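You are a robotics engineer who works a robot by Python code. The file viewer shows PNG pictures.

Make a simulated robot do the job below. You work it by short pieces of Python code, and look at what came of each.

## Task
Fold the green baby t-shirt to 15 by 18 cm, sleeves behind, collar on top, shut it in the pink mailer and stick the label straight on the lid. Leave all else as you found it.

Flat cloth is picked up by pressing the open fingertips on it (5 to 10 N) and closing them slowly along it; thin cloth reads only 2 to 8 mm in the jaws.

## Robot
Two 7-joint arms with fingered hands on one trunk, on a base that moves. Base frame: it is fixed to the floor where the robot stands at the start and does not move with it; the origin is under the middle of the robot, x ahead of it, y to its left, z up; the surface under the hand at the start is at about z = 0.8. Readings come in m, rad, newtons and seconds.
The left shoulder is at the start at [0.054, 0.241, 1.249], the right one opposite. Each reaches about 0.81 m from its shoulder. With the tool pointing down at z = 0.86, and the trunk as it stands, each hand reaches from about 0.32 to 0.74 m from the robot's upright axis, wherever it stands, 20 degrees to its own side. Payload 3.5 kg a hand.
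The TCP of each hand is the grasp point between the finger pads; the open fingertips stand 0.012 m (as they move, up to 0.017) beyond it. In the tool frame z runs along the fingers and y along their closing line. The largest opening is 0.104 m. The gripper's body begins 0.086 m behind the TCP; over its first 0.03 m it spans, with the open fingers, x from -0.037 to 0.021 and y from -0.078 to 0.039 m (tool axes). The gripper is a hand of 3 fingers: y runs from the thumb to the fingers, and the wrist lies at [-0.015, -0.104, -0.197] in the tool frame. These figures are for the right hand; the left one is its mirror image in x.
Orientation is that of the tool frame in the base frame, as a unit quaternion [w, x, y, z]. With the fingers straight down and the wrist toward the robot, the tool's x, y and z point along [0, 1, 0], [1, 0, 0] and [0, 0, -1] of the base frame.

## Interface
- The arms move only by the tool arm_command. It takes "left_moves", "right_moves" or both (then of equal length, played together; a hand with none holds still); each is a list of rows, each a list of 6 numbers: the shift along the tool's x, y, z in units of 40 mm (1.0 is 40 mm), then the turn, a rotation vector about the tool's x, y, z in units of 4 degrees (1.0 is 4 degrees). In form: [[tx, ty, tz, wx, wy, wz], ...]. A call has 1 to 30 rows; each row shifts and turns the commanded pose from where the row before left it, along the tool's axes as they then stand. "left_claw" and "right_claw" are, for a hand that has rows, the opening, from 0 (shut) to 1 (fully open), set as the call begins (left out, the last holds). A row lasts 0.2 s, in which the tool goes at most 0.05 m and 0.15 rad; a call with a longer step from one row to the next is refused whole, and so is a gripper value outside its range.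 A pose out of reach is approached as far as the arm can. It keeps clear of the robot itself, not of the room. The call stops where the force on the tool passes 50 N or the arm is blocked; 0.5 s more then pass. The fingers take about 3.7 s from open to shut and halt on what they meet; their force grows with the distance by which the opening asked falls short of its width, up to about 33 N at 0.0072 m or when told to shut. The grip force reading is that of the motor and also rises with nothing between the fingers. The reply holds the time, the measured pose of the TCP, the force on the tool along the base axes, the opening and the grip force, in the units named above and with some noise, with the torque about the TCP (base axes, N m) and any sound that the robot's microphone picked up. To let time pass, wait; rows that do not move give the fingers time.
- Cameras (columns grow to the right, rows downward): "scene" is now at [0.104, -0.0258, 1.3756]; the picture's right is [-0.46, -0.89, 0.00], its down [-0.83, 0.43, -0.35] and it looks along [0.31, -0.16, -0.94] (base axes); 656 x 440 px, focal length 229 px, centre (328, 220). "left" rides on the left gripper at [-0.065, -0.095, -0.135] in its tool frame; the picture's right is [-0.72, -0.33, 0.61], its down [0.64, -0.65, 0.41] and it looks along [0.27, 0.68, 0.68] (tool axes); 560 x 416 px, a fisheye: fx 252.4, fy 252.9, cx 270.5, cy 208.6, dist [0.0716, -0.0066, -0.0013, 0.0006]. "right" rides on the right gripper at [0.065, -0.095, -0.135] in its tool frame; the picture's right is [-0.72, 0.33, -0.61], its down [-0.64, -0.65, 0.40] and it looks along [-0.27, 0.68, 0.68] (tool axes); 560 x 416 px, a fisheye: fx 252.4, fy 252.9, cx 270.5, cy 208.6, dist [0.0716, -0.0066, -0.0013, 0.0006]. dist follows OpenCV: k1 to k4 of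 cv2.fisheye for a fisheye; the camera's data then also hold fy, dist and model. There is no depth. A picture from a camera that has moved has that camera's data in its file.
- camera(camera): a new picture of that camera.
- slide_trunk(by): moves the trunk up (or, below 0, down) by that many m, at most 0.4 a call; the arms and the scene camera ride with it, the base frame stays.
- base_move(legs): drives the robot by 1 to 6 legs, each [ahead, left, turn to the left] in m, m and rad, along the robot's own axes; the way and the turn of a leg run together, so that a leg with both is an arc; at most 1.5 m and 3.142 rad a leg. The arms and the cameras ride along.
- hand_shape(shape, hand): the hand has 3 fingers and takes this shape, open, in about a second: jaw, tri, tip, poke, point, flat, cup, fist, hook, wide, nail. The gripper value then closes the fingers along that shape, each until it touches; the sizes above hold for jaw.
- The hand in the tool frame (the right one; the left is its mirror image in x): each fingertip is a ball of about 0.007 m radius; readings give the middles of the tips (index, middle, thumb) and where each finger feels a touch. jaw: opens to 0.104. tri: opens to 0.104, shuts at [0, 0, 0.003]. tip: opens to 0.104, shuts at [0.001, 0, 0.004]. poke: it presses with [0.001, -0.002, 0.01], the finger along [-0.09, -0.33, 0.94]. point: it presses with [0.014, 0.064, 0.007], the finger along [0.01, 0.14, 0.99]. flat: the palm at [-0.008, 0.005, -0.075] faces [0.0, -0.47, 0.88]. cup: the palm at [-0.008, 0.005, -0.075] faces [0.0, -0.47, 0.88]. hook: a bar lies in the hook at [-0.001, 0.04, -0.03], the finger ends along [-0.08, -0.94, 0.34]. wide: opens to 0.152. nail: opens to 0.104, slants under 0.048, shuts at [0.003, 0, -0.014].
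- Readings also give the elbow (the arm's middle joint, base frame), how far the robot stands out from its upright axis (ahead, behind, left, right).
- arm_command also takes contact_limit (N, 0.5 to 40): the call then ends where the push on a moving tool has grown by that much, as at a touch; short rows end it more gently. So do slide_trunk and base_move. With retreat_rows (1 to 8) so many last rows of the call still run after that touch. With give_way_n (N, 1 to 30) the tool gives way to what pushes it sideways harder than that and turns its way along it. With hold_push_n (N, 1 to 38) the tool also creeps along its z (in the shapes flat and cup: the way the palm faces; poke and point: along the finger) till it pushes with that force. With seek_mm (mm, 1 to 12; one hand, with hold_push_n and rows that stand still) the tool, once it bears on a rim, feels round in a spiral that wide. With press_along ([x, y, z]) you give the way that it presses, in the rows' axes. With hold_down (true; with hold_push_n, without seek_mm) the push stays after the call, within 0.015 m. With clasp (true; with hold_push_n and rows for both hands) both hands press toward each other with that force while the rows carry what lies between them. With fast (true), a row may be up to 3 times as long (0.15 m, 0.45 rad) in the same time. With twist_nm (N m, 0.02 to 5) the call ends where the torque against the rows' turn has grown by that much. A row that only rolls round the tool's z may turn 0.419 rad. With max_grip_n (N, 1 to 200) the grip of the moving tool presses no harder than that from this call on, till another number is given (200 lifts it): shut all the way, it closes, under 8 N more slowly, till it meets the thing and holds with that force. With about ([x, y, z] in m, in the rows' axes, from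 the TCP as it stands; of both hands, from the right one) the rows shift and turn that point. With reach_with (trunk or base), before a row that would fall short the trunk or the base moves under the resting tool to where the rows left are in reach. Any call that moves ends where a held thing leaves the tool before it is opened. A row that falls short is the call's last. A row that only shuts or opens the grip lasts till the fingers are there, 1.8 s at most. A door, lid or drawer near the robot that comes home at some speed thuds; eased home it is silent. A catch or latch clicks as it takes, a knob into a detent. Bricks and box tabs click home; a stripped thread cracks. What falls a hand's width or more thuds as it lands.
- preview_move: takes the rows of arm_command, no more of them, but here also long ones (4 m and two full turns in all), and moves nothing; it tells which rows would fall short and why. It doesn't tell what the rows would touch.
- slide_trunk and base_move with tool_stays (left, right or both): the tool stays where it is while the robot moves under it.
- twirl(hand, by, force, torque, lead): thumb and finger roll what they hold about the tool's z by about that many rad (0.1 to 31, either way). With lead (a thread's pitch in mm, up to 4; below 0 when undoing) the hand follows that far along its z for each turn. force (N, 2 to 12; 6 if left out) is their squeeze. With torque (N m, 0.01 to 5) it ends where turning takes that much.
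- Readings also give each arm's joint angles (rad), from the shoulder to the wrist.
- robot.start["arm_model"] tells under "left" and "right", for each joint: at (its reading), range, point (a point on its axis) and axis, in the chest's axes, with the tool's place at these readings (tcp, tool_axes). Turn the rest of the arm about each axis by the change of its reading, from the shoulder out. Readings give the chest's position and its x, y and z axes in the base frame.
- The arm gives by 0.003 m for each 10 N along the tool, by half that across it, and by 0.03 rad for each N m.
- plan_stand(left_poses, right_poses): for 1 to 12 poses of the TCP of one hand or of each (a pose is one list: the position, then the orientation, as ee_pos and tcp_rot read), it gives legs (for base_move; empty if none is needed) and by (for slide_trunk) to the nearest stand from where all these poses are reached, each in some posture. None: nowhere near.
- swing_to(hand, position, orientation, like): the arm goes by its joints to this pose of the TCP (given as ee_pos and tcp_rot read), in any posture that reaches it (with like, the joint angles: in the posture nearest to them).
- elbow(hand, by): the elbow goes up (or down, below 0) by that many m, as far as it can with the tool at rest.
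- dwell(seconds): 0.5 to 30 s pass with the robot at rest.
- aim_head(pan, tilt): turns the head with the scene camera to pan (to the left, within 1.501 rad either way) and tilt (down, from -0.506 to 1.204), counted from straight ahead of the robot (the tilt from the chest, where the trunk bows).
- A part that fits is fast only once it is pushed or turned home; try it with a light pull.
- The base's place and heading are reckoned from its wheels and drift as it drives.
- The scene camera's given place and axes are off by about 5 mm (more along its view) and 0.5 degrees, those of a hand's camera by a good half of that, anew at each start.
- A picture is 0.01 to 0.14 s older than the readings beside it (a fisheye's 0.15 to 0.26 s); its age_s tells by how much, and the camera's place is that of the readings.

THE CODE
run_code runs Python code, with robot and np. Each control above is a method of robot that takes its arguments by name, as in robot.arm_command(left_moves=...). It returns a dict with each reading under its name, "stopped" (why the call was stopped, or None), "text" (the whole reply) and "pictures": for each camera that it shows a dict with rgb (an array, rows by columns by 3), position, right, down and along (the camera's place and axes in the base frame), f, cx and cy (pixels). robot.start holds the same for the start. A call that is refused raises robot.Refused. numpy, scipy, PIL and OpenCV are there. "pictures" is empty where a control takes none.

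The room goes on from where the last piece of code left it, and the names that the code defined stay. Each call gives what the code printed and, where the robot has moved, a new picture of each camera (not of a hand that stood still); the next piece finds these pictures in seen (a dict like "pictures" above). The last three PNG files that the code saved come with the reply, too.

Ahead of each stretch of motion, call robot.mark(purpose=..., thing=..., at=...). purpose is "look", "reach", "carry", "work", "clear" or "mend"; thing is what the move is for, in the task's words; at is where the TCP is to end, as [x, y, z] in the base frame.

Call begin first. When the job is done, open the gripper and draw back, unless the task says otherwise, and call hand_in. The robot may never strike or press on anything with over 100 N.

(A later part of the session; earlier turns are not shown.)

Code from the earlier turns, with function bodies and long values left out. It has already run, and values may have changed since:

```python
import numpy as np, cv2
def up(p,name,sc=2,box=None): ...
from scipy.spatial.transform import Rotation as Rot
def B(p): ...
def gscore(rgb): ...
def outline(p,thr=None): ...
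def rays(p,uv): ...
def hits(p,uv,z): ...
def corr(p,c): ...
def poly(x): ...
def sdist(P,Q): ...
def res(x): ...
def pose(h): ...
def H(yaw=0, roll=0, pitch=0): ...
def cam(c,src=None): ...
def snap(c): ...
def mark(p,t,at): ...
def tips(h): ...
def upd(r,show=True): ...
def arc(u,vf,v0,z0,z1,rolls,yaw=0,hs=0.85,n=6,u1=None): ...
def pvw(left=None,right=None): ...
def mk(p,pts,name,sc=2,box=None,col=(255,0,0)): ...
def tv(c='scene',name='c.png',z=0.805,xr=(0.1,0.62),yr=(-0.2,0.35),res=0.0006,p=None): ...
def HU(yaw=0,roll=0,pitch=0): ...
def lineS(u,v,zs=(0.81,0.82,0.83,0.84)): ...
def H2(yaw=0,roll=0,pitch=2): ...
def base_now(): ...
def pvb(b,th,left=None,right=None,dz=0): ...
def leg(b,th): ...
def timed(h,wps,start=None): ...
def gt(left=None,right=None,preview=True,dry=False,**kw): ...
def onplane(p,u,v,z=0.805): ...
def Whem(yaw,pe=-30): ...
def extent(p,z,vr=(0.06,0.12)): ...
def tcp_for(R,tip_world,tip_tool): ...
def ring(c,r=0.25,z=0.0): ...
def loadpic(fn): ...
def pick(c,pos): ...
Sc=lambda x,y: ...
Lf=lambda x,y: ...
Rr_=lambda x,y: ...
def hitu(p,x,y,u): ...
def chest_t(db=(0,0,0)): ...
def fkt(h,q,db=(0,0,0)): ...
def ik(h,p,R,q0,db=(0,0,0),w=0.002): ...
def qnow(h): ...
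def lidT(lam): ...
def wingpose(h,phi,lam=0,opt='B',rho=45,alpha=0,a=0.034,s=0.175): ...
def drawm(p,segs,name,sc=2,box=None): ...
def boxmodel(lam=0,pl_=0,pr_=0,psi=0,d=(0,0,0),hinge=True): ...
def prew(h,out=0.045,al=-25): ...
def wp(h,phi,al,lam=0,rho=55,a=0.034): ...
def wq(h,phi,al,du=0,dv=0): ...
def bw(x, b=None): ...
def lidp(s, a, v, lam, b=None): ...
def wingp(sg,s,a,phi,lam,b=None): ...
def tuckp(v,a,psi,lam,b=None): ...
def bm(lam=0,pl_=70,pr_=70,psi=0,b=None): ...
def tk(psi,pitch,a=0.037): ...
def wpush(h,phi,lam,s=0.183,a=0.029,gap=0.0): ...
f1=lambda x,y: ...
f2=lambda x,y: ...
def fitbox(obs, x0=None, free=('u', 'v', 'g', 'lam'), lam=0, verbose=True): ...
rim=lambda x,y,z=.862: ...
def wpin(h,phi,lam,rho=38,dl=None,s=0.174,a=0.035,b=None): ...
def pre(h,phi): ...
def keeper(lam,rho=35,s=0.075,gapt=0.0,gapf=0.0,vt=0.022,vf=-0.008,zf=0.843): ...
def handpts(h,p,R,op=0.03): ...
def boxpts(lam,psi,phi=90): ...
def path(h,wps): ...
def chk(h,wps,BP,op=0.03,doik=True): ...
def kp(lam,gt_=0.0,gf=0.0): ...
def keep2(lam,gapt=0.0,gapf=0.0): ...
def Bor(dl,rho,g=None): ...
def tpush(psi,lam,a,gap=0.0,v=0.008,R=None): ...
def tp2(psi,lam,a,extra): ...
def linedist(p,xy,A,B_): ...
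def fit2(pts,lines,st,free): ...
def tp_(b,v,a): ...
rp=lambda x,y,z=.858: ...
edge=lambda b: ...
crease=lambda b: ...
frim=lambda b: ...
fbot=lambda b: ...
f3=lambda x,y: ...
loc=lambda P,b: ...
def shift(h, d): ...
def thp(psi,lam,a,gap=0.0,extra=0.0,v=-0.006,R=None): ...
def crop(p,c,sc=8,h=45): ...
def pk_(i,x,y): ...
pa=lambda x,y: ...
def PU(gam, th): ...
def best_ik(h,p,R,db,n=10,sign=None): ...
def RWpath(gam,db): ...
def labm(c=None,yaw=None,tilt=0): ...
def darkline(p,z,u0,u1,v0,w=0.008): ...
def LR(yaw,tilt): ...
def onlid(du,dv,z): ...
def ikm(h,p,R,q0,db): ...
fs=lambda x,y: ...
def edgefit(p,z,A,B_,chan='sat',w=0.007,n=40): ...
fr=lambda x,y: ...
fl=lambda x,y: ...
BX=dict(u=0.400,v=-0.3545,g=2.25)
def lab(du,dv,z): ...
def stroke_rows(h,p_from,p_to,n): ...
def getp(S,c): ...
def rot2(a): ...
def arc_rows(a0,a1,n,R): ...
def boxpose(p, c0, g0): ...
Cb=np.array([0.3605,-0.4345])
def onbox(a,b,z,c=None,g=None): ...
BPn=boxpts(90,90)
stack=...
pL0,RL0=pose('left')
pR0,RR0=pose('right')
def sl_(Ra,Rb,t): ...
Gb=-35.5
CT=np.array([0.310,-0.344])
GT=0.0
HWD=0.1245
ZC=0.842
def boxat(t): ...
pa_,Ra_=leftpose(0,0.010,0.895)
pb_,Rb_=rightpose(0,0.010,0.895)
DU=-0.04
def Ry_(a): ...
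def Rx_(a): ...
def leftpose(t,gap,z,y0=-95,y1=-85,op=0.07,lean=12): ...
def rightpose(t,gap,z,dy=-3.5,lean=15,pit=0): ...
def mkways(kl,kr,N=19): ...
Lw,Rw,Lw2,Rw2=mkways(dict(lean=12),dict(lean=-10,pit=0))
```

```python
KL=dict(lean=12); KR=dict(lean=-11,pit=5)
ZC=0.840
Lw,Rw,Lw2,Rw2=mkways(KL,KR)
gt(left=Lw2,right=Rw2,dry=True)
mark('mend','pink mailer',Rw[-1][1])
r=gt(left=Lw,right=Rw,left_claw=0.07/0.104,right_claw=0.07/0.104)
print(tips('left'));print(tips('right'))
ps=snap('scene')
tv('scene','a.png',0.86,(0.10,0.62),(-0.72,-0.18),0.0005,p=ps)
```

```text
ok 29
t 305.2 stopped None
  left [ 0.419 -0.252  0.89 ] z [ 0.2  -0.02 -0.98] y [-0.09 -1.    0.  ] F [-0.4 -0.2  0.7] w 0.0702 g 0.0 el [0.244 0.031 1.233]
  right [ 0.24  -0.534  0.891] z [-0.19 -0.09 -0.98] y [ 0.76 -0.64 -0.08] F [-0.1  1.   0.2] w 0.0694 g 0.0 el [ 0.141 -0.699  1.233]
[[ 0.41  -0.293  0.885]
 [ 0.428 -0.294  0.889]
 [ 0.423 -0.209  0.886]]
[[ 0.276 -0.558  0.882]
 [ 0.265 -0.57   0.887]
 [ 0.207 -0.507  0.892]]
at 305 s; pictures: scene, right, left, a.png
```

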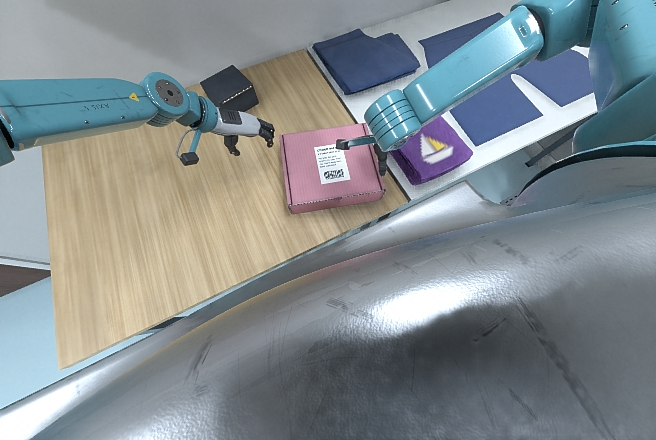

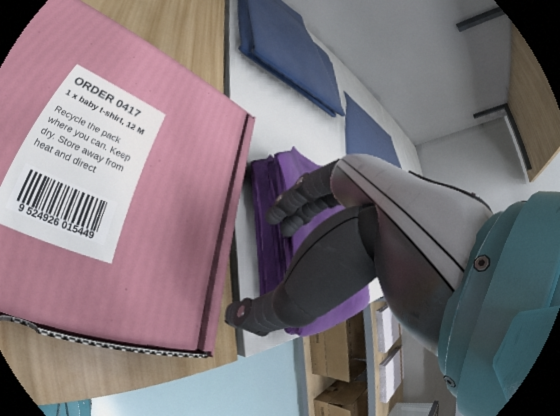

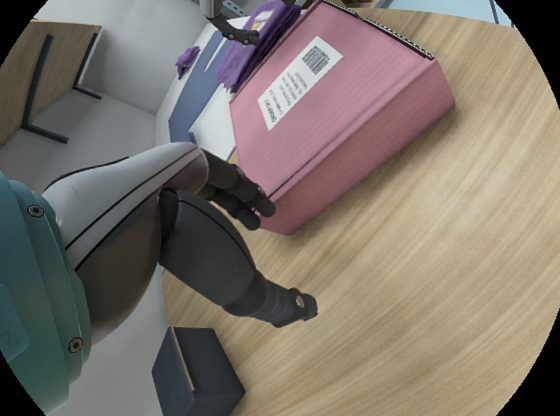

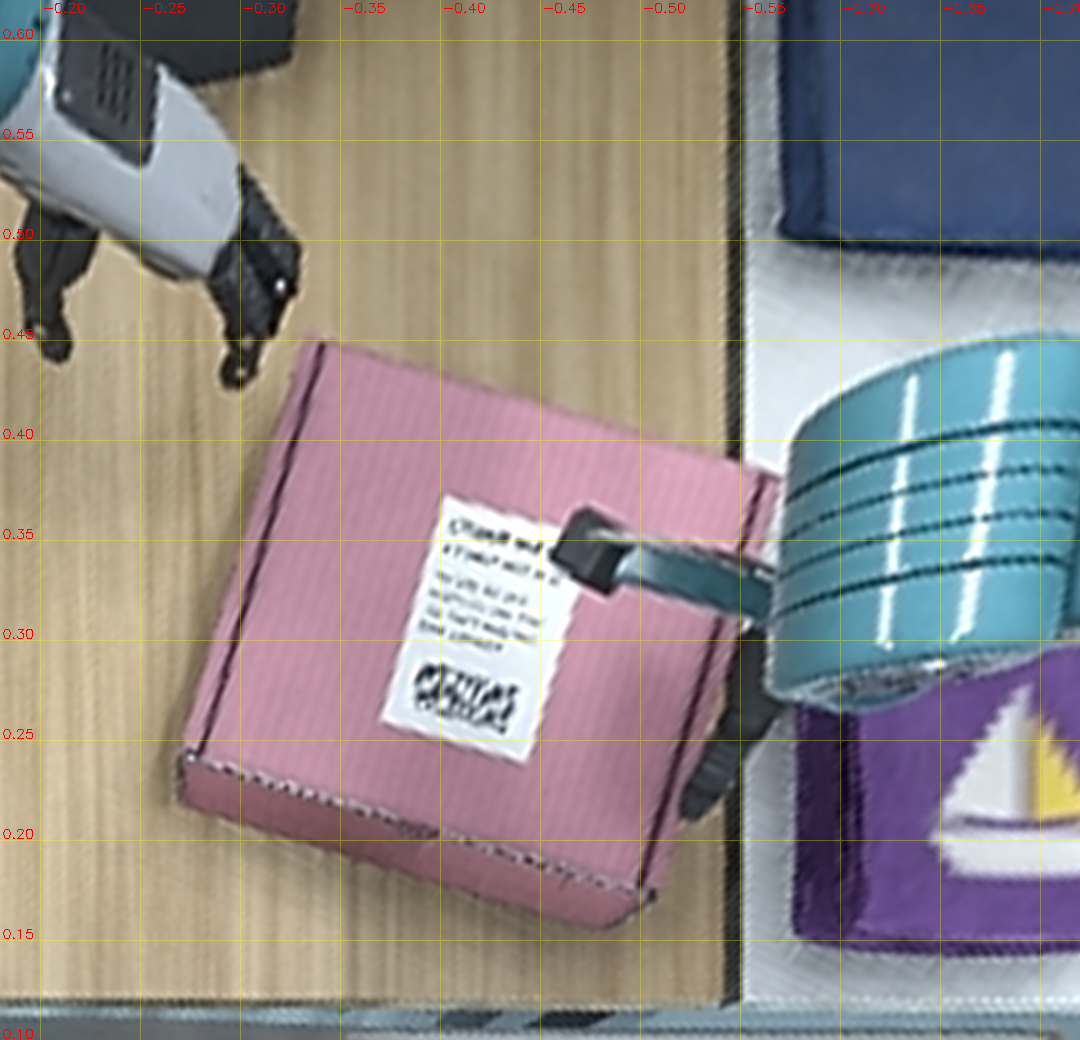

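```python
print([l_ for l_ in r['text'].splitlines() if 'sound' in l_.lower() or 'hear' in l_.lower() or 'click' in l_.lower() or 'thud' in l_.lower()])
pl=snap('left'); pr=snap('right')
Cb=np.array([0.3128,-0.4205]); Gb=-16.5
for nm_,p_,A_,B2 in [('far s',ps,onbox(0.111,0.10,0.86),onbox(0.111,-0.07,0.86)),('left s',ps,onbox(-0.09,0.124,0.86),onbox(0.09,0.124,0.86)),('right r',pr,onbox(-0.09,-0.124,0.86),onbox(0.0,-0.124,0.86)),('far r',pr,onbox(0.111,0.05,0.86),onbox(0.111,-0.07,0.86)),('leftbottom l',pl,onbox(-0.09,0.124,0.80),onbox(0.06,0.124,0.80))]:
    try:
        e_=edgefit(p_,A_[2],A_[:2],B2[:2],chan='pink'); print(nm_,e_, rot2(-Gb)@(e_[1]-Cb))
    except Exception as e_: print(nm_,'err',e_)
tv('right','a.png',0.86,(0.14,0.48),(-0.64,-0.24),0.0004,p=pr)
tv('left','b.png',0.86,(0.14,0.48),(-0.64,-0.24),0.0004,p=pl)
up(pr,'c.png',2)
```

```text
[]
far s (-106.65, array([ 0.423, -0.438]), 0.00031) [0.11  0.015]
left s (-16.84, array([ 0.348, -0.3  ]), 0.00019) [-0.     0.125]
right r (-15.85, array([ 0.234, -0.527]), 0.00022) [-0.045 -0.124]
far r (-105.88, array([ 0.416, -0.462]), 0.0001) [ 0.111 -0.01 ]
leftbottom l (-16.71, array([ 0.333, -0.3  ]), 0.00012) [-0.015  0.121]
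at 305 s; pictures: a.png, b.png, c.png
```

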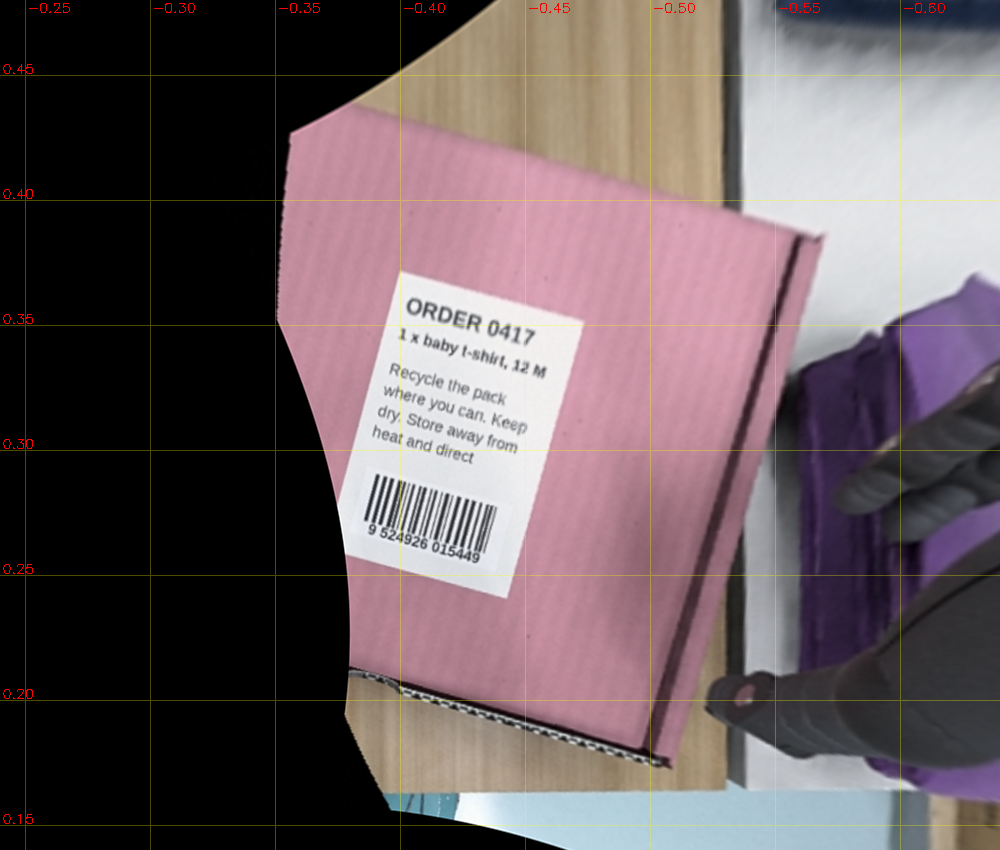

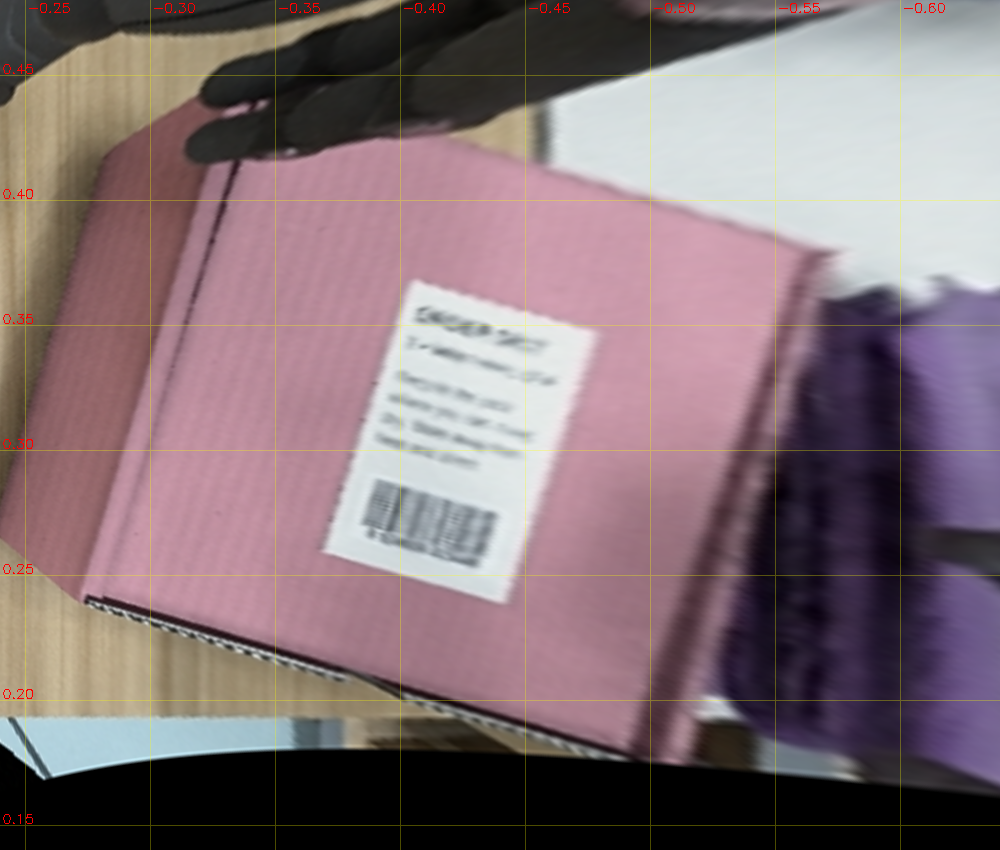

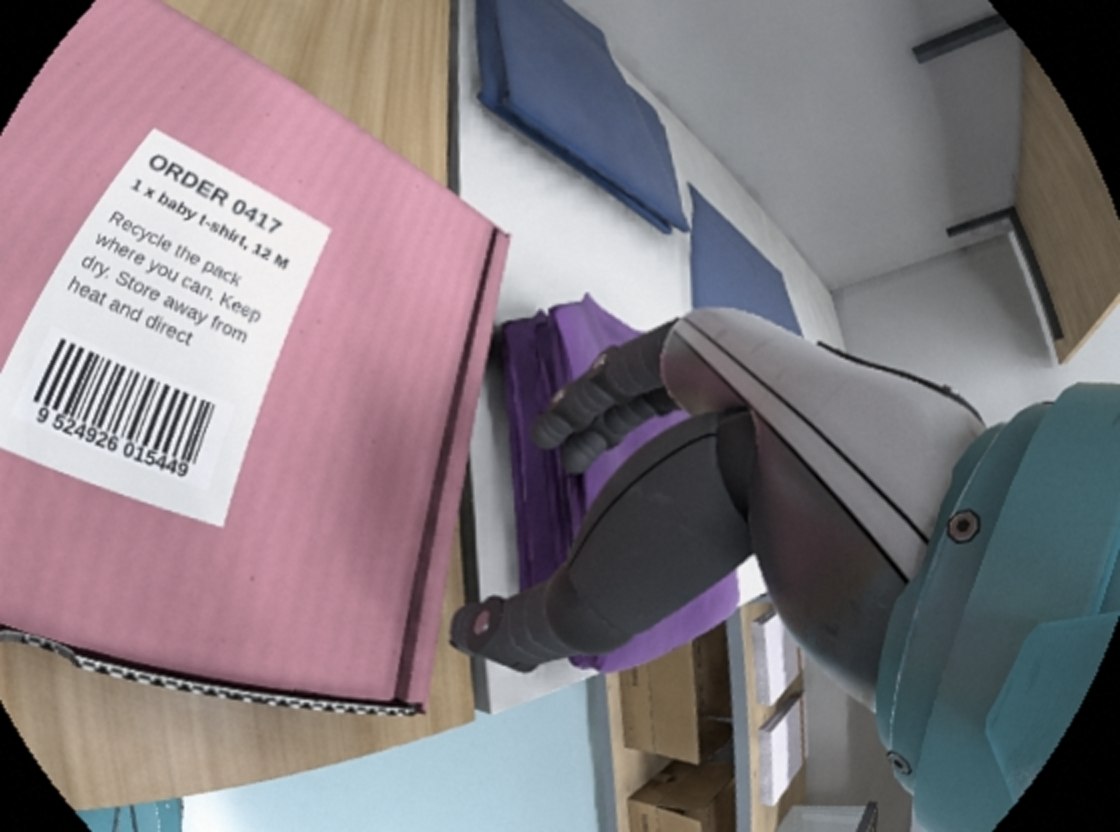

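```python
Gb=-16.4; DU=-0.025; HWD=0.124
KL=dict(lean=10,y0=-93,y1=-85); KR=dict(lean=-10,pit=5,dy=-4)
hinge=onbox(0.11,0,0); BX.update(u=hinge[0],v=hinge[1],g=Gb); BPn=boxpts(90,90)
Lw=[(4,*leftpose(0,0.014,0.881,**KL)),(7,*leftpose(0,0.007,ZC,**KL))]
Rw=[(4,*rightpose(0,0.012,0.884,**KR)),(7,*rightpose(0,0.009,ZC,**KR))]
Lw2=Lw+[(7+2*i,*leftpose(i/4,0,ZC,**KL)) for i in range(1,5)]
Rw2=Rw+[(7+2*i,*rightpose(i/4,0,ZC,**KR)) for i in range(1,5)]
chk('left',Lw,BPn,op=0.07); chk('right',Rw,BPn,op=0.07); chk('right',Rw,stack,op=0.07)
gt(left=Lw2,right=Rw2,dry=True)
```

```text
1 [ 0.407 -0.249  0.889] box 0.029 (0) low 0.877 err 0.000 [ 1.69  0.16 -2.24  1.26 -0.64  0.4   1.88] el [0.24 0.04 1.24]
2 [ 0.379 -0.241  0.887] box 0.027 (0) low 0.875 err 0.000 [ 1.75  0.19 -2.32  1.42 -0.64  0.28  1.94] el [0.24 0.05 1.26]
3 [ 0.352 -0.234  0.885] box 0.025 (0) low 0.873 err 0.000 [ 1.81  0.2  -2.4   1.57 -0.63  0.17  1.99] el [0.24 0.05 1.27]
4 [ 0.338 -0.231  0.881] box 0.022 (0) low 0.869 err 0.000 [ 1.83  0.19 -2.44  1.63 -0.63  0.11  2.01] el [0.24 0.05 1.28]
5 [ 0.337 -0.233  0.869] box 0.015 (0) low 0.857 err 0.000 [ 1.8   0.18 -2.44  1.6  -0.63  0.1   2.  ] el [0.24 0.05 1.27]
6 [ 0.337 -0.236  0.85 ] box 0.013 (0) low 0.838 err 0.000 [ 1.74  0.17 -2.43  1.56 -0.64  0.09  1.98] el [0.24 0.04 1.25]
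7 [ 0.336 -0.238  0.84 ] box 0.007 (4) low 0.828 err 0.000 [ 1.71  0.16 -2.43  1.53 -0.65  0.09  1.98] el [0.24 0.04 1.24]
1 [ 0.241 -0.538  0.891] box 0.023 (0) low 0.875 err 0.000 [ 1.68  0.97 -2.25  2.32 -2.46  1.54 -1.02] el [ 0.13 -0.71  1.24]
2 [ 0.243 -0.545  0.889] box 0.023 (0) low 0.874 err 0.000 [ 1.7   1.02 -2.28  2.33 -2.52  1.48 -1.11] el [ 0.12 -0.72  1.24]
3 [ 0.246 -0.552  0.887] box 0.024 (0) low 0.871 err 0.000 [ 1.71  1.06 -2.32  2.33 -2.58  1.41 -1.2 ] el [ 0.11 -0.72  1.24]
4 [ 0.247 -0.555  0.884] box 0.021 (0) low 0.868 err 0.000 [ 1.72  1.1  -2.34  2.33 -2.63  1.35 -1.27] el [ 0.1  -0.73  1.24]
5 [ 0.247 -0.555  0.871] box 0.015 (0) low 0.856 err 0.000 [ 1.69  1.07 -2.35  2.3  -2.66  1.33 -1.24] el [ 0.11 -0.73  1.23]
6 [ 0.248 -0.553  0.851] box 0.011 (7) low 0.835 err 0.000 [ 1.63  1.03 -2.35  2.25 -2.7   1.31 -1.2 ] el [ 0.11 -0.72  1.22]
7 [ 0.248 -0.553  0.84 ] box 0.001 (7) low 0.824 err 0.000 [ 1.6   1.01 -2.35  2.22 -2.72  1.3  -1.18] el [ 0.12 -0.72  1.22]
1 [ 0.241 -0.538  0.891] box 0.032 (1) low 0.875 err 0.000 [ 1.68  0.97 -2.25  2.32 -2.46  1.54 -1.02] el [ 0.13 -0.71  1.24]
2 [ 0.243 -0.545  0.889] box 0.028 (1) low 0.874 err 0.000 [ 1.7   1.02 -2.28  2.33 -2.52  1.48 -1.11] el [ 0.12 -0.72  1.24]
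3 [ 0.246 -0.552  0.887] box 0.023 (1) low 0.871 err 0.000 [ 1.71  1.06 -2.32  2.33 -2.58  1.41 -1.2 ] el [ 0.11 -0.72  1.24]
4 [ 0.247 -0.555  0.884] box 0.020 (1) low 0.868 err 0.000 [ 1.72  1.1  -2.34  2.33 -2.63  1.35 -1.27] el [ 0.1  -0.73  1.24]
5 [ 0.247 -0.555  0.871] box 0.017 (1) low 0.856 err 0.000 [ 1.69  1.07 -2.35  2.3  -2.66  1.33 -1.24] el [ 0.11 -0.73  1.23]
6 [ 0.248 -0.553  0.851] box 0.019 (4) low 0.835 err 0.000 [ 1.63  1.03 -2.35  2.25 -2.7   1.31 -1.2 ] el [ 0.11 -0.72  1.22]
7 [ 0.248 -0.553  0.84 ] box 0.017 (4) low 0.824 err 0.000 [ 1.6   1.01 -2.35  2.22 -2.72  1.3  -1.18] el [ 0.12 -0.72  1.22]
ok 15
at 305 s; pictures: scene
```

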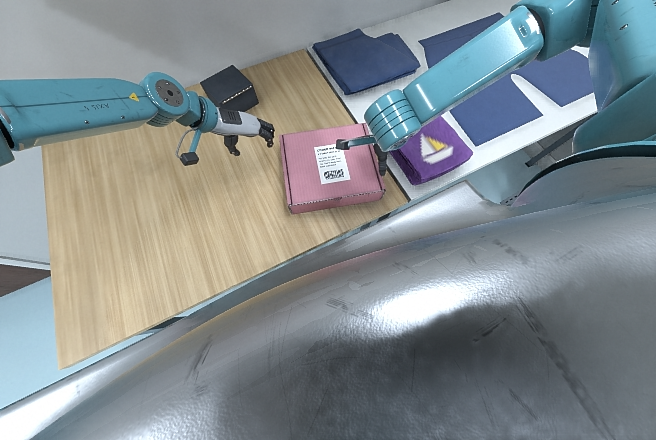

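```python
ZR=0.844
Lw=[(4,*leftpose(0,0.014,0.881,**KL)),(8,*leftpose(0,0.006,ZC,**KL))]
Rw=[(4,*rightpose(0,0.013,0.884,**KR)),(8,*rightpose(0,0.010,ZR,**KR))]
mark('mend','pink mailer',Rw[-1][1])
r=gt(left=Lw,right=Rw)
print(tips('left'));print(tips('right'))
ps=snap('scene')
tv('scene','a.png',0.86,(0.10,0.62),(-0.72,-0.18),0.0005,p=ps)
```

```text
t 307.3 stopped None
  left [ 0.337 -0.239  0.84 ] z [ 0.18 -0.01 -0.98] y [-0.05 -1.    0.  ] F [-0.   0.9  1. ] w 0.0702 g 0.1 el [0.245 0.04  1.242]
  right [ 0.248 -0.553  0.844] z [-0.14 -0.13 -0.98] y [ 0.93 -0.36 -0.09] F [-0.1  0.9 -0.2] w 0.0694 g 0.2 el [ 0.102 -0.724  1.204]
   left_touch [None, [0.0088, 0.0626, -0.0172], None]
[[ 0.329 -0.28   0.835]
 [ 0.346 -0.282  0.837]
 [ 0.339 -0.196  0.836]]
[[ 0.289 -0.564  0.835]
 [ 0.282 -0.58   0.839]
 [ 0.207 -0.538  0.845]]
at 307 s; pictures: scene, right, left, a.png
```

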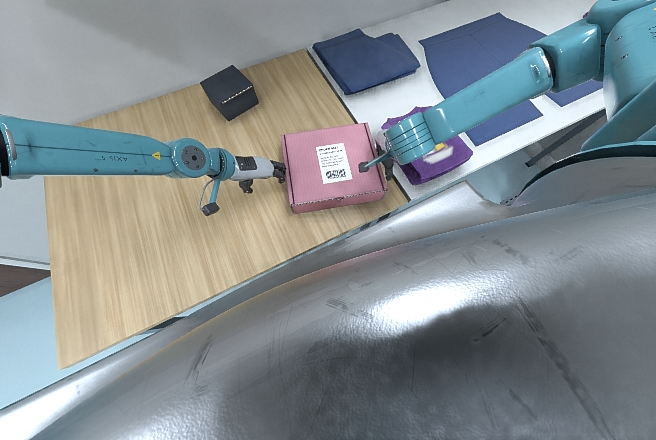

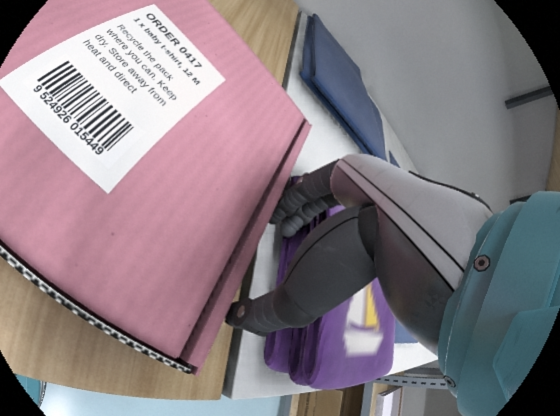

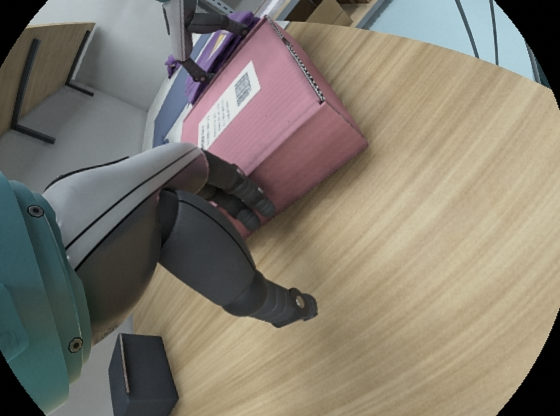

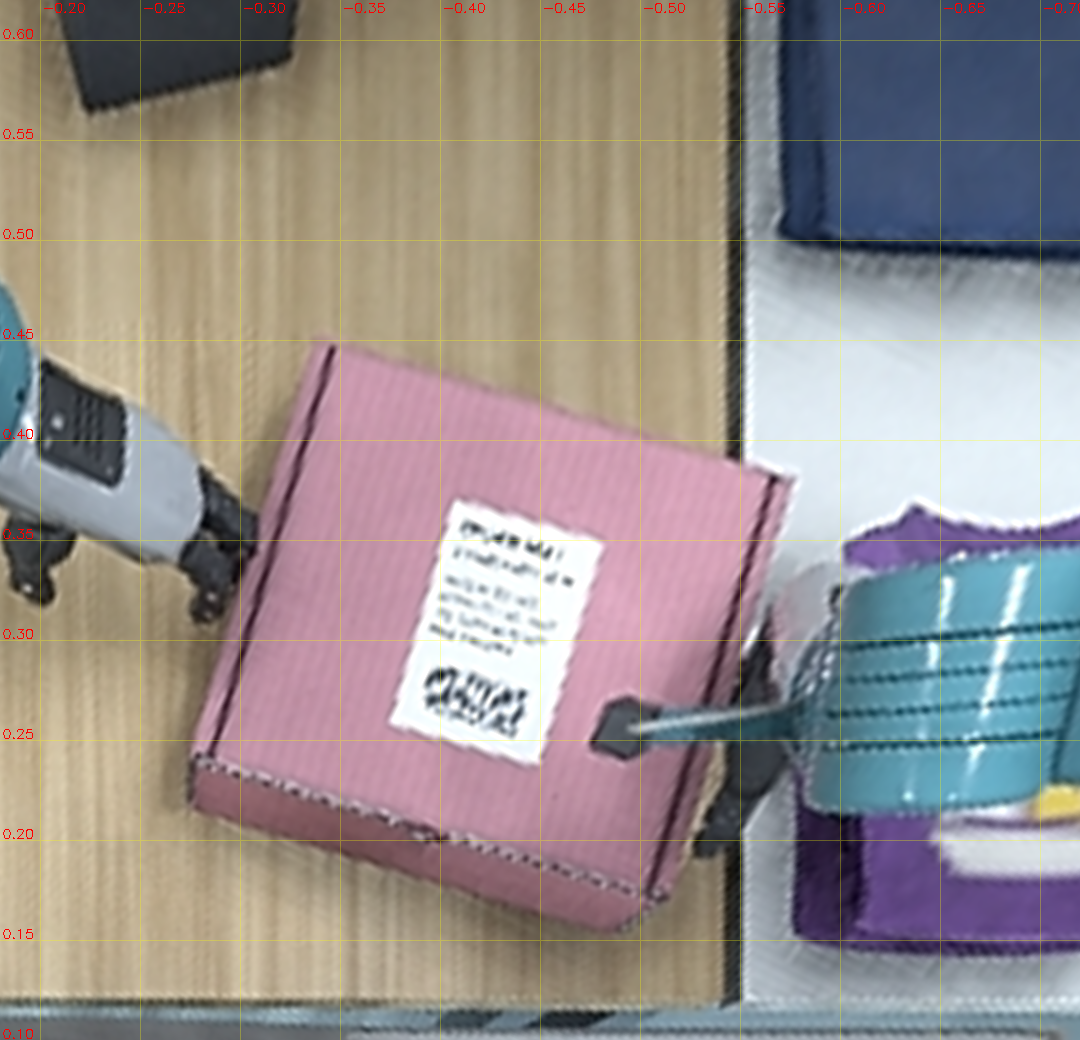

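```python
Cb=np.array([0.311,-0.426])
pL,RL=pose('left'); pR,RR=pose('right')
mid=np.array([Cb[0],Cb[1],0.845])
ab=RR.T@(mid-pR)
dW=np.array([-0.001,0.083,0]); dG=16.4
sfr=np.array([0,0.04,0.12,0.24,0.39,0.55,0.70,0.83,0.93,0.985,1.0])
def about_rows(R):
    out=[]
    for i in range(len(sfr)-1):
        Ri=Rot.from_euler('z',dG*sfr[i],degrees=True).as_matrix()@R
        f_=sfr[i+1]-sfr[i]
        t_=Ri.T@(dW*f_)/0.04; w_=Ri.T@np.array([0,0,dG*f_])/4
        out.append([float(x_) for x_ in np.r_[t_,w_]])
    return out
rl=[[0]*6]*4+about_rows(RL); rr_=[[0]*6]*4+about_rows(RR)
try:
    print(robot.preview_move(left_moves=rl,right_moves=rr_,about=[float(x_) for x_ in ab])['text'])
except Exception as e_: print('ERR',e_)
Rz16=Rot.from_euler('z',dG,degrees=True).as_matrix()
for h_ in ('left','right'):
    print(h_,np.array([B(mid+dW+Rz16@(t_-mid)) for t_ in tips(h_)]))
```

```text
every row is in reach
left fingertips at the last pose, as now bent (base frame): [[0.251, -0.242, 0.835], [0.267, -0.241, 0.838], [0.25, -0.157, 0.837]]
right fingertips at the last pose, as now bent (base frame): [[0.244, -0.528, 0.836], [0.24, -0.544, 0.839], [0.161, -0.513, 0.845]]
left [[ 0.25  -0.242  0.835]
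 [ 0.267 -0.242  0.837]
 [ 0.249 -0.158  0.836]]
right [[ 0.245 -0.528  0.835]
 [ 0.24  -0.545  0.839]
 [ 0.161 -0.513  0.845]]
at 307 s; pictures: scene
```

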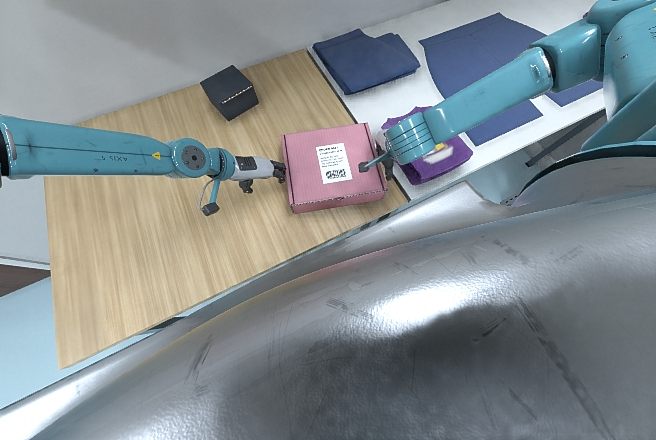

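```python
mark('mend','pink mailer',mid+dW+Rz16@(pR-mid))
r=robot.arm_command(left_moves=rl,right_moves=rr_,about=[float(x_) for x_ in ab],hold_push_n=4,clasp=True)
upd(r)
print(r['text'][:300])
print(tips('left'));print(tips('right'))
ps=snap('scene')
tv('scene','a.png',0.86,(0.10,0.62),(-0.72,-0.18),0.0005,p=ps)
```

```text
t 310.4 stopped None
  left [ 0.28  -0.156  0.84 ] z [ 0.17  0.04 -0.98] y [ 0.24 -0.97  0.  ] F [-0.2  0.2  0.3] w 0.0702 g 0.1 el [0.231 0.103 1.264]
  right [ 0.286 -0.484  0.844] z [-0.1  -0.17 -0.98] y [ 0.99 -0.09 -0.08] F [-0.3 -0.  -0.9] w 0.0691 g 0.1 el [ 0.149 -0.687  1.199]
   right_touch [[0.0148, 0.0466, -0.0233], None, None]
clock: 310.4
left_ee_pos: [0.2508, -0.1999, 0.8397]
left_tcp_rot: [-0.002, 0.995, 0.037, 0.087]
left_force: [-0.2, 0.2, 0.3]
left_wrist_torque: [0.01, -0.02, 0.0]
left_gripper_width: 0.0702
left_finger_force: 0.1
left_shape: jaw
left_fingertips: [[-0.0064, 0.0414, 0.004], [0.0111, 0.0424, 0.0045], [
[[ 0.284 -0.198  0.835]
 [ 0.301 -0.195  0.837]
 [ 0.27  -0.115  0.836]]
[[ 0.328 -0.482  0.835]
 [ 0.326 -0.499  0.839]
 [ 0.243 -0.48   0.845]]
at 311 s; pictures: scene, right, left, a.png
```

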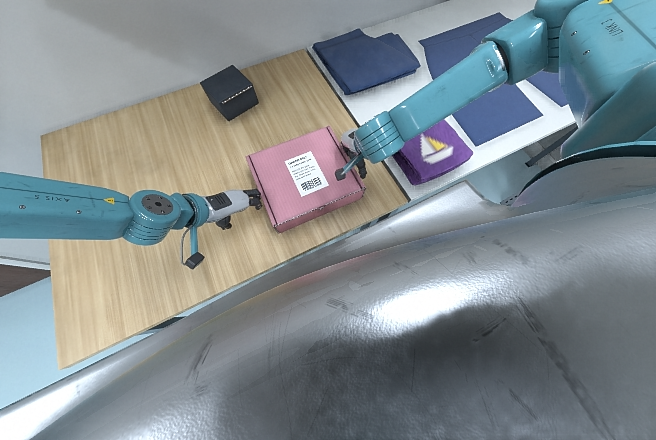

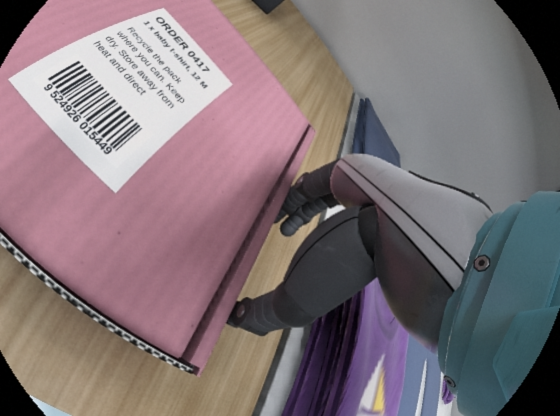

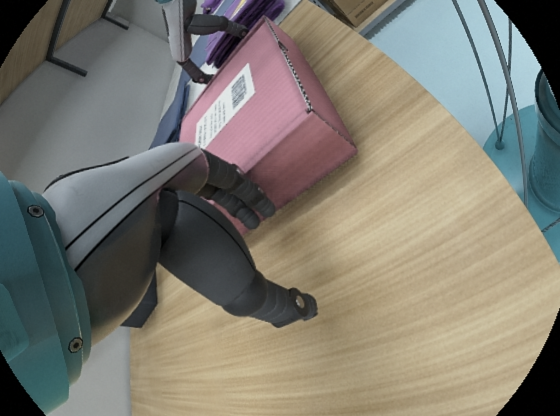

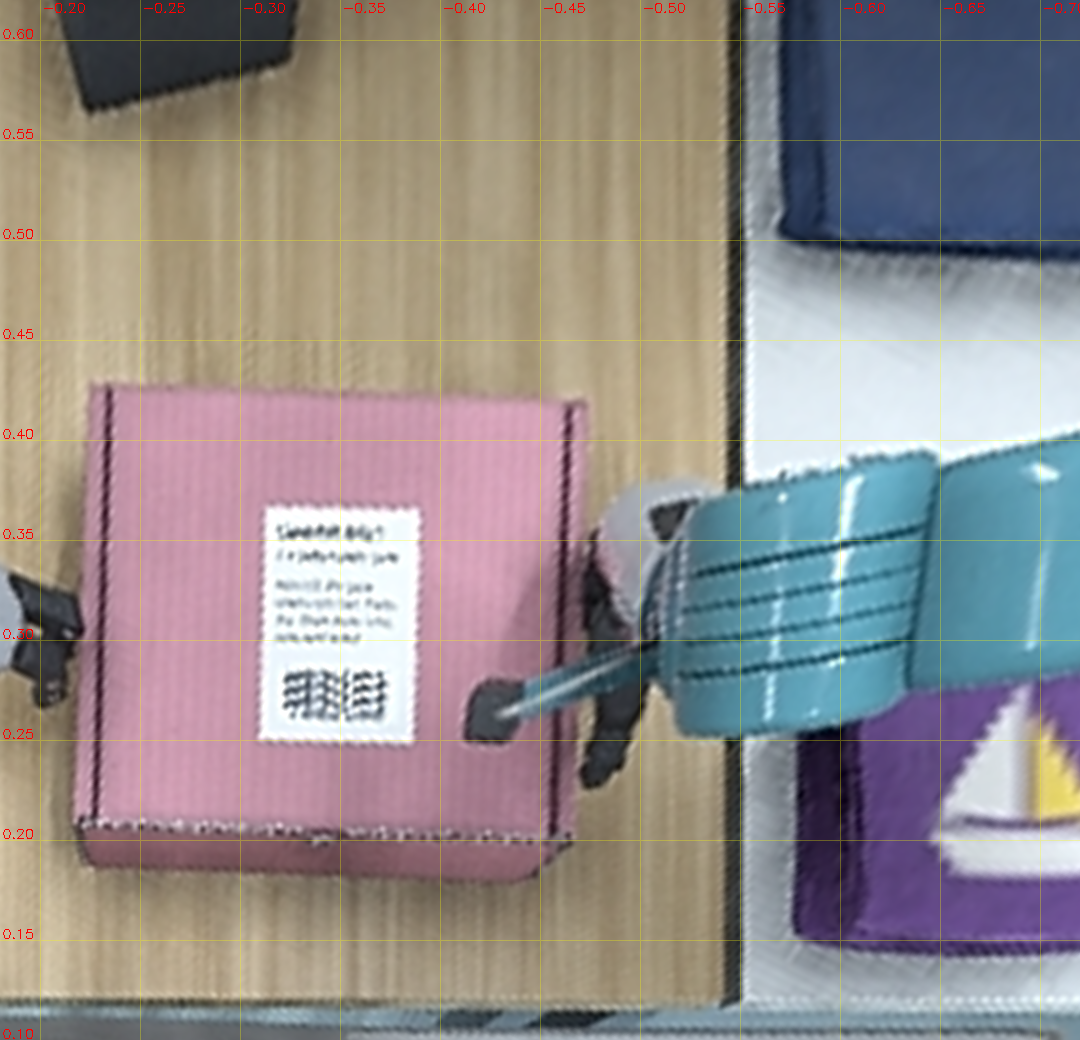

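```python
pl=snap('left'); pr=snap('right')
Cb=np.array([0.314,-0.346]); Gb=-1.8
tv('right','a.png',0.86,(0.18,0.44),(-0.49,-0.22),0.00028,p=pr)
up(pl,'b.png',5,(170,0,380,170))
up(pr,'c.png',4,(0,0,280,220))
for nm_,p_,A_,B2,ch in [('box far',pr,onbox(0.111,0.03,0.86),onbox(0.111,-0.10,0.86),'pink'),('box right',pr,onbox(-0.10,-0.124,0.86),onbox(-0.01,-0.124,0.86),'pink'),
      ('lab far',pr,onbox(0.051,0.025,0.86),onbox(0.051,-0.03,0.86),'sat'),('lab near',pr,onbox(-0.064,0.025,0.86),onbox(-0.064,-0.03,0.86),'sat'),('lab right',pr,onbox(-0.055,-0.041,0.86),onbox(0.045,-0.041,0.86),'sat'),('lab left',pr,onbox(-0.055,0.035,0.86),onbox(0.035,0.035,0.86),'sat'),
      ('s box far',ps,onbox(0.111,0.11,0.86),onbox(0.111,-0.11,0.86),'pink'),('s lab right',ps,onbox(-0.055,-0.041,0.86),onbox(0.045,-0.041,0.86),'sat'),('s lab left',ps,onbox(-0.055,0.035,0.86),onbox(0.045,0.035,0.86),'sat')]:
    try:
        e_=edgefit(p_,A_[2],A_[:2],B2[:2],chan=ch); print(nm_,e_, rot2(-Gb)@(e_[1]-Cb))
    except Exception as e_: print(nm_,'err',e_)
```

```text
box far (-92.21, array([ 0.428, -0.385]), 0.00015) [ 0.115 -0.035]
box right (-1.94, array([ 0.255, -0.468]), 0.00017) [-0.055 -0.124]
lab far (-86.12, array([ 0.366, -0.35 ]), 0.00326) [ 0.052 -0.002]
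lab near (-91.52, array([ 0.253, -0.347]), 4e-05) [-0.061 -0.003]
lab right (-1.32, array([ 0.308, -0.387]), 3e-05) [-0.005 -0.041]
lab left (-1.19, array([ 0.305, -0.311]), 0.00096) [-0.01   0.035]
s box far (-91.92, array([ 0.424, -0.349]), 0.00025) [ 0.111 -0.   ]
s lab right (-1.63, array([ 0.308, -0.388]), 0.00023) [-0.005 -0.042]
s lab left (-1.54, array([ 0.31 , -0.311]), 0.00019) [-0.005  0.035]
at 311 s; pictures: a.png, b.png, c.png
```

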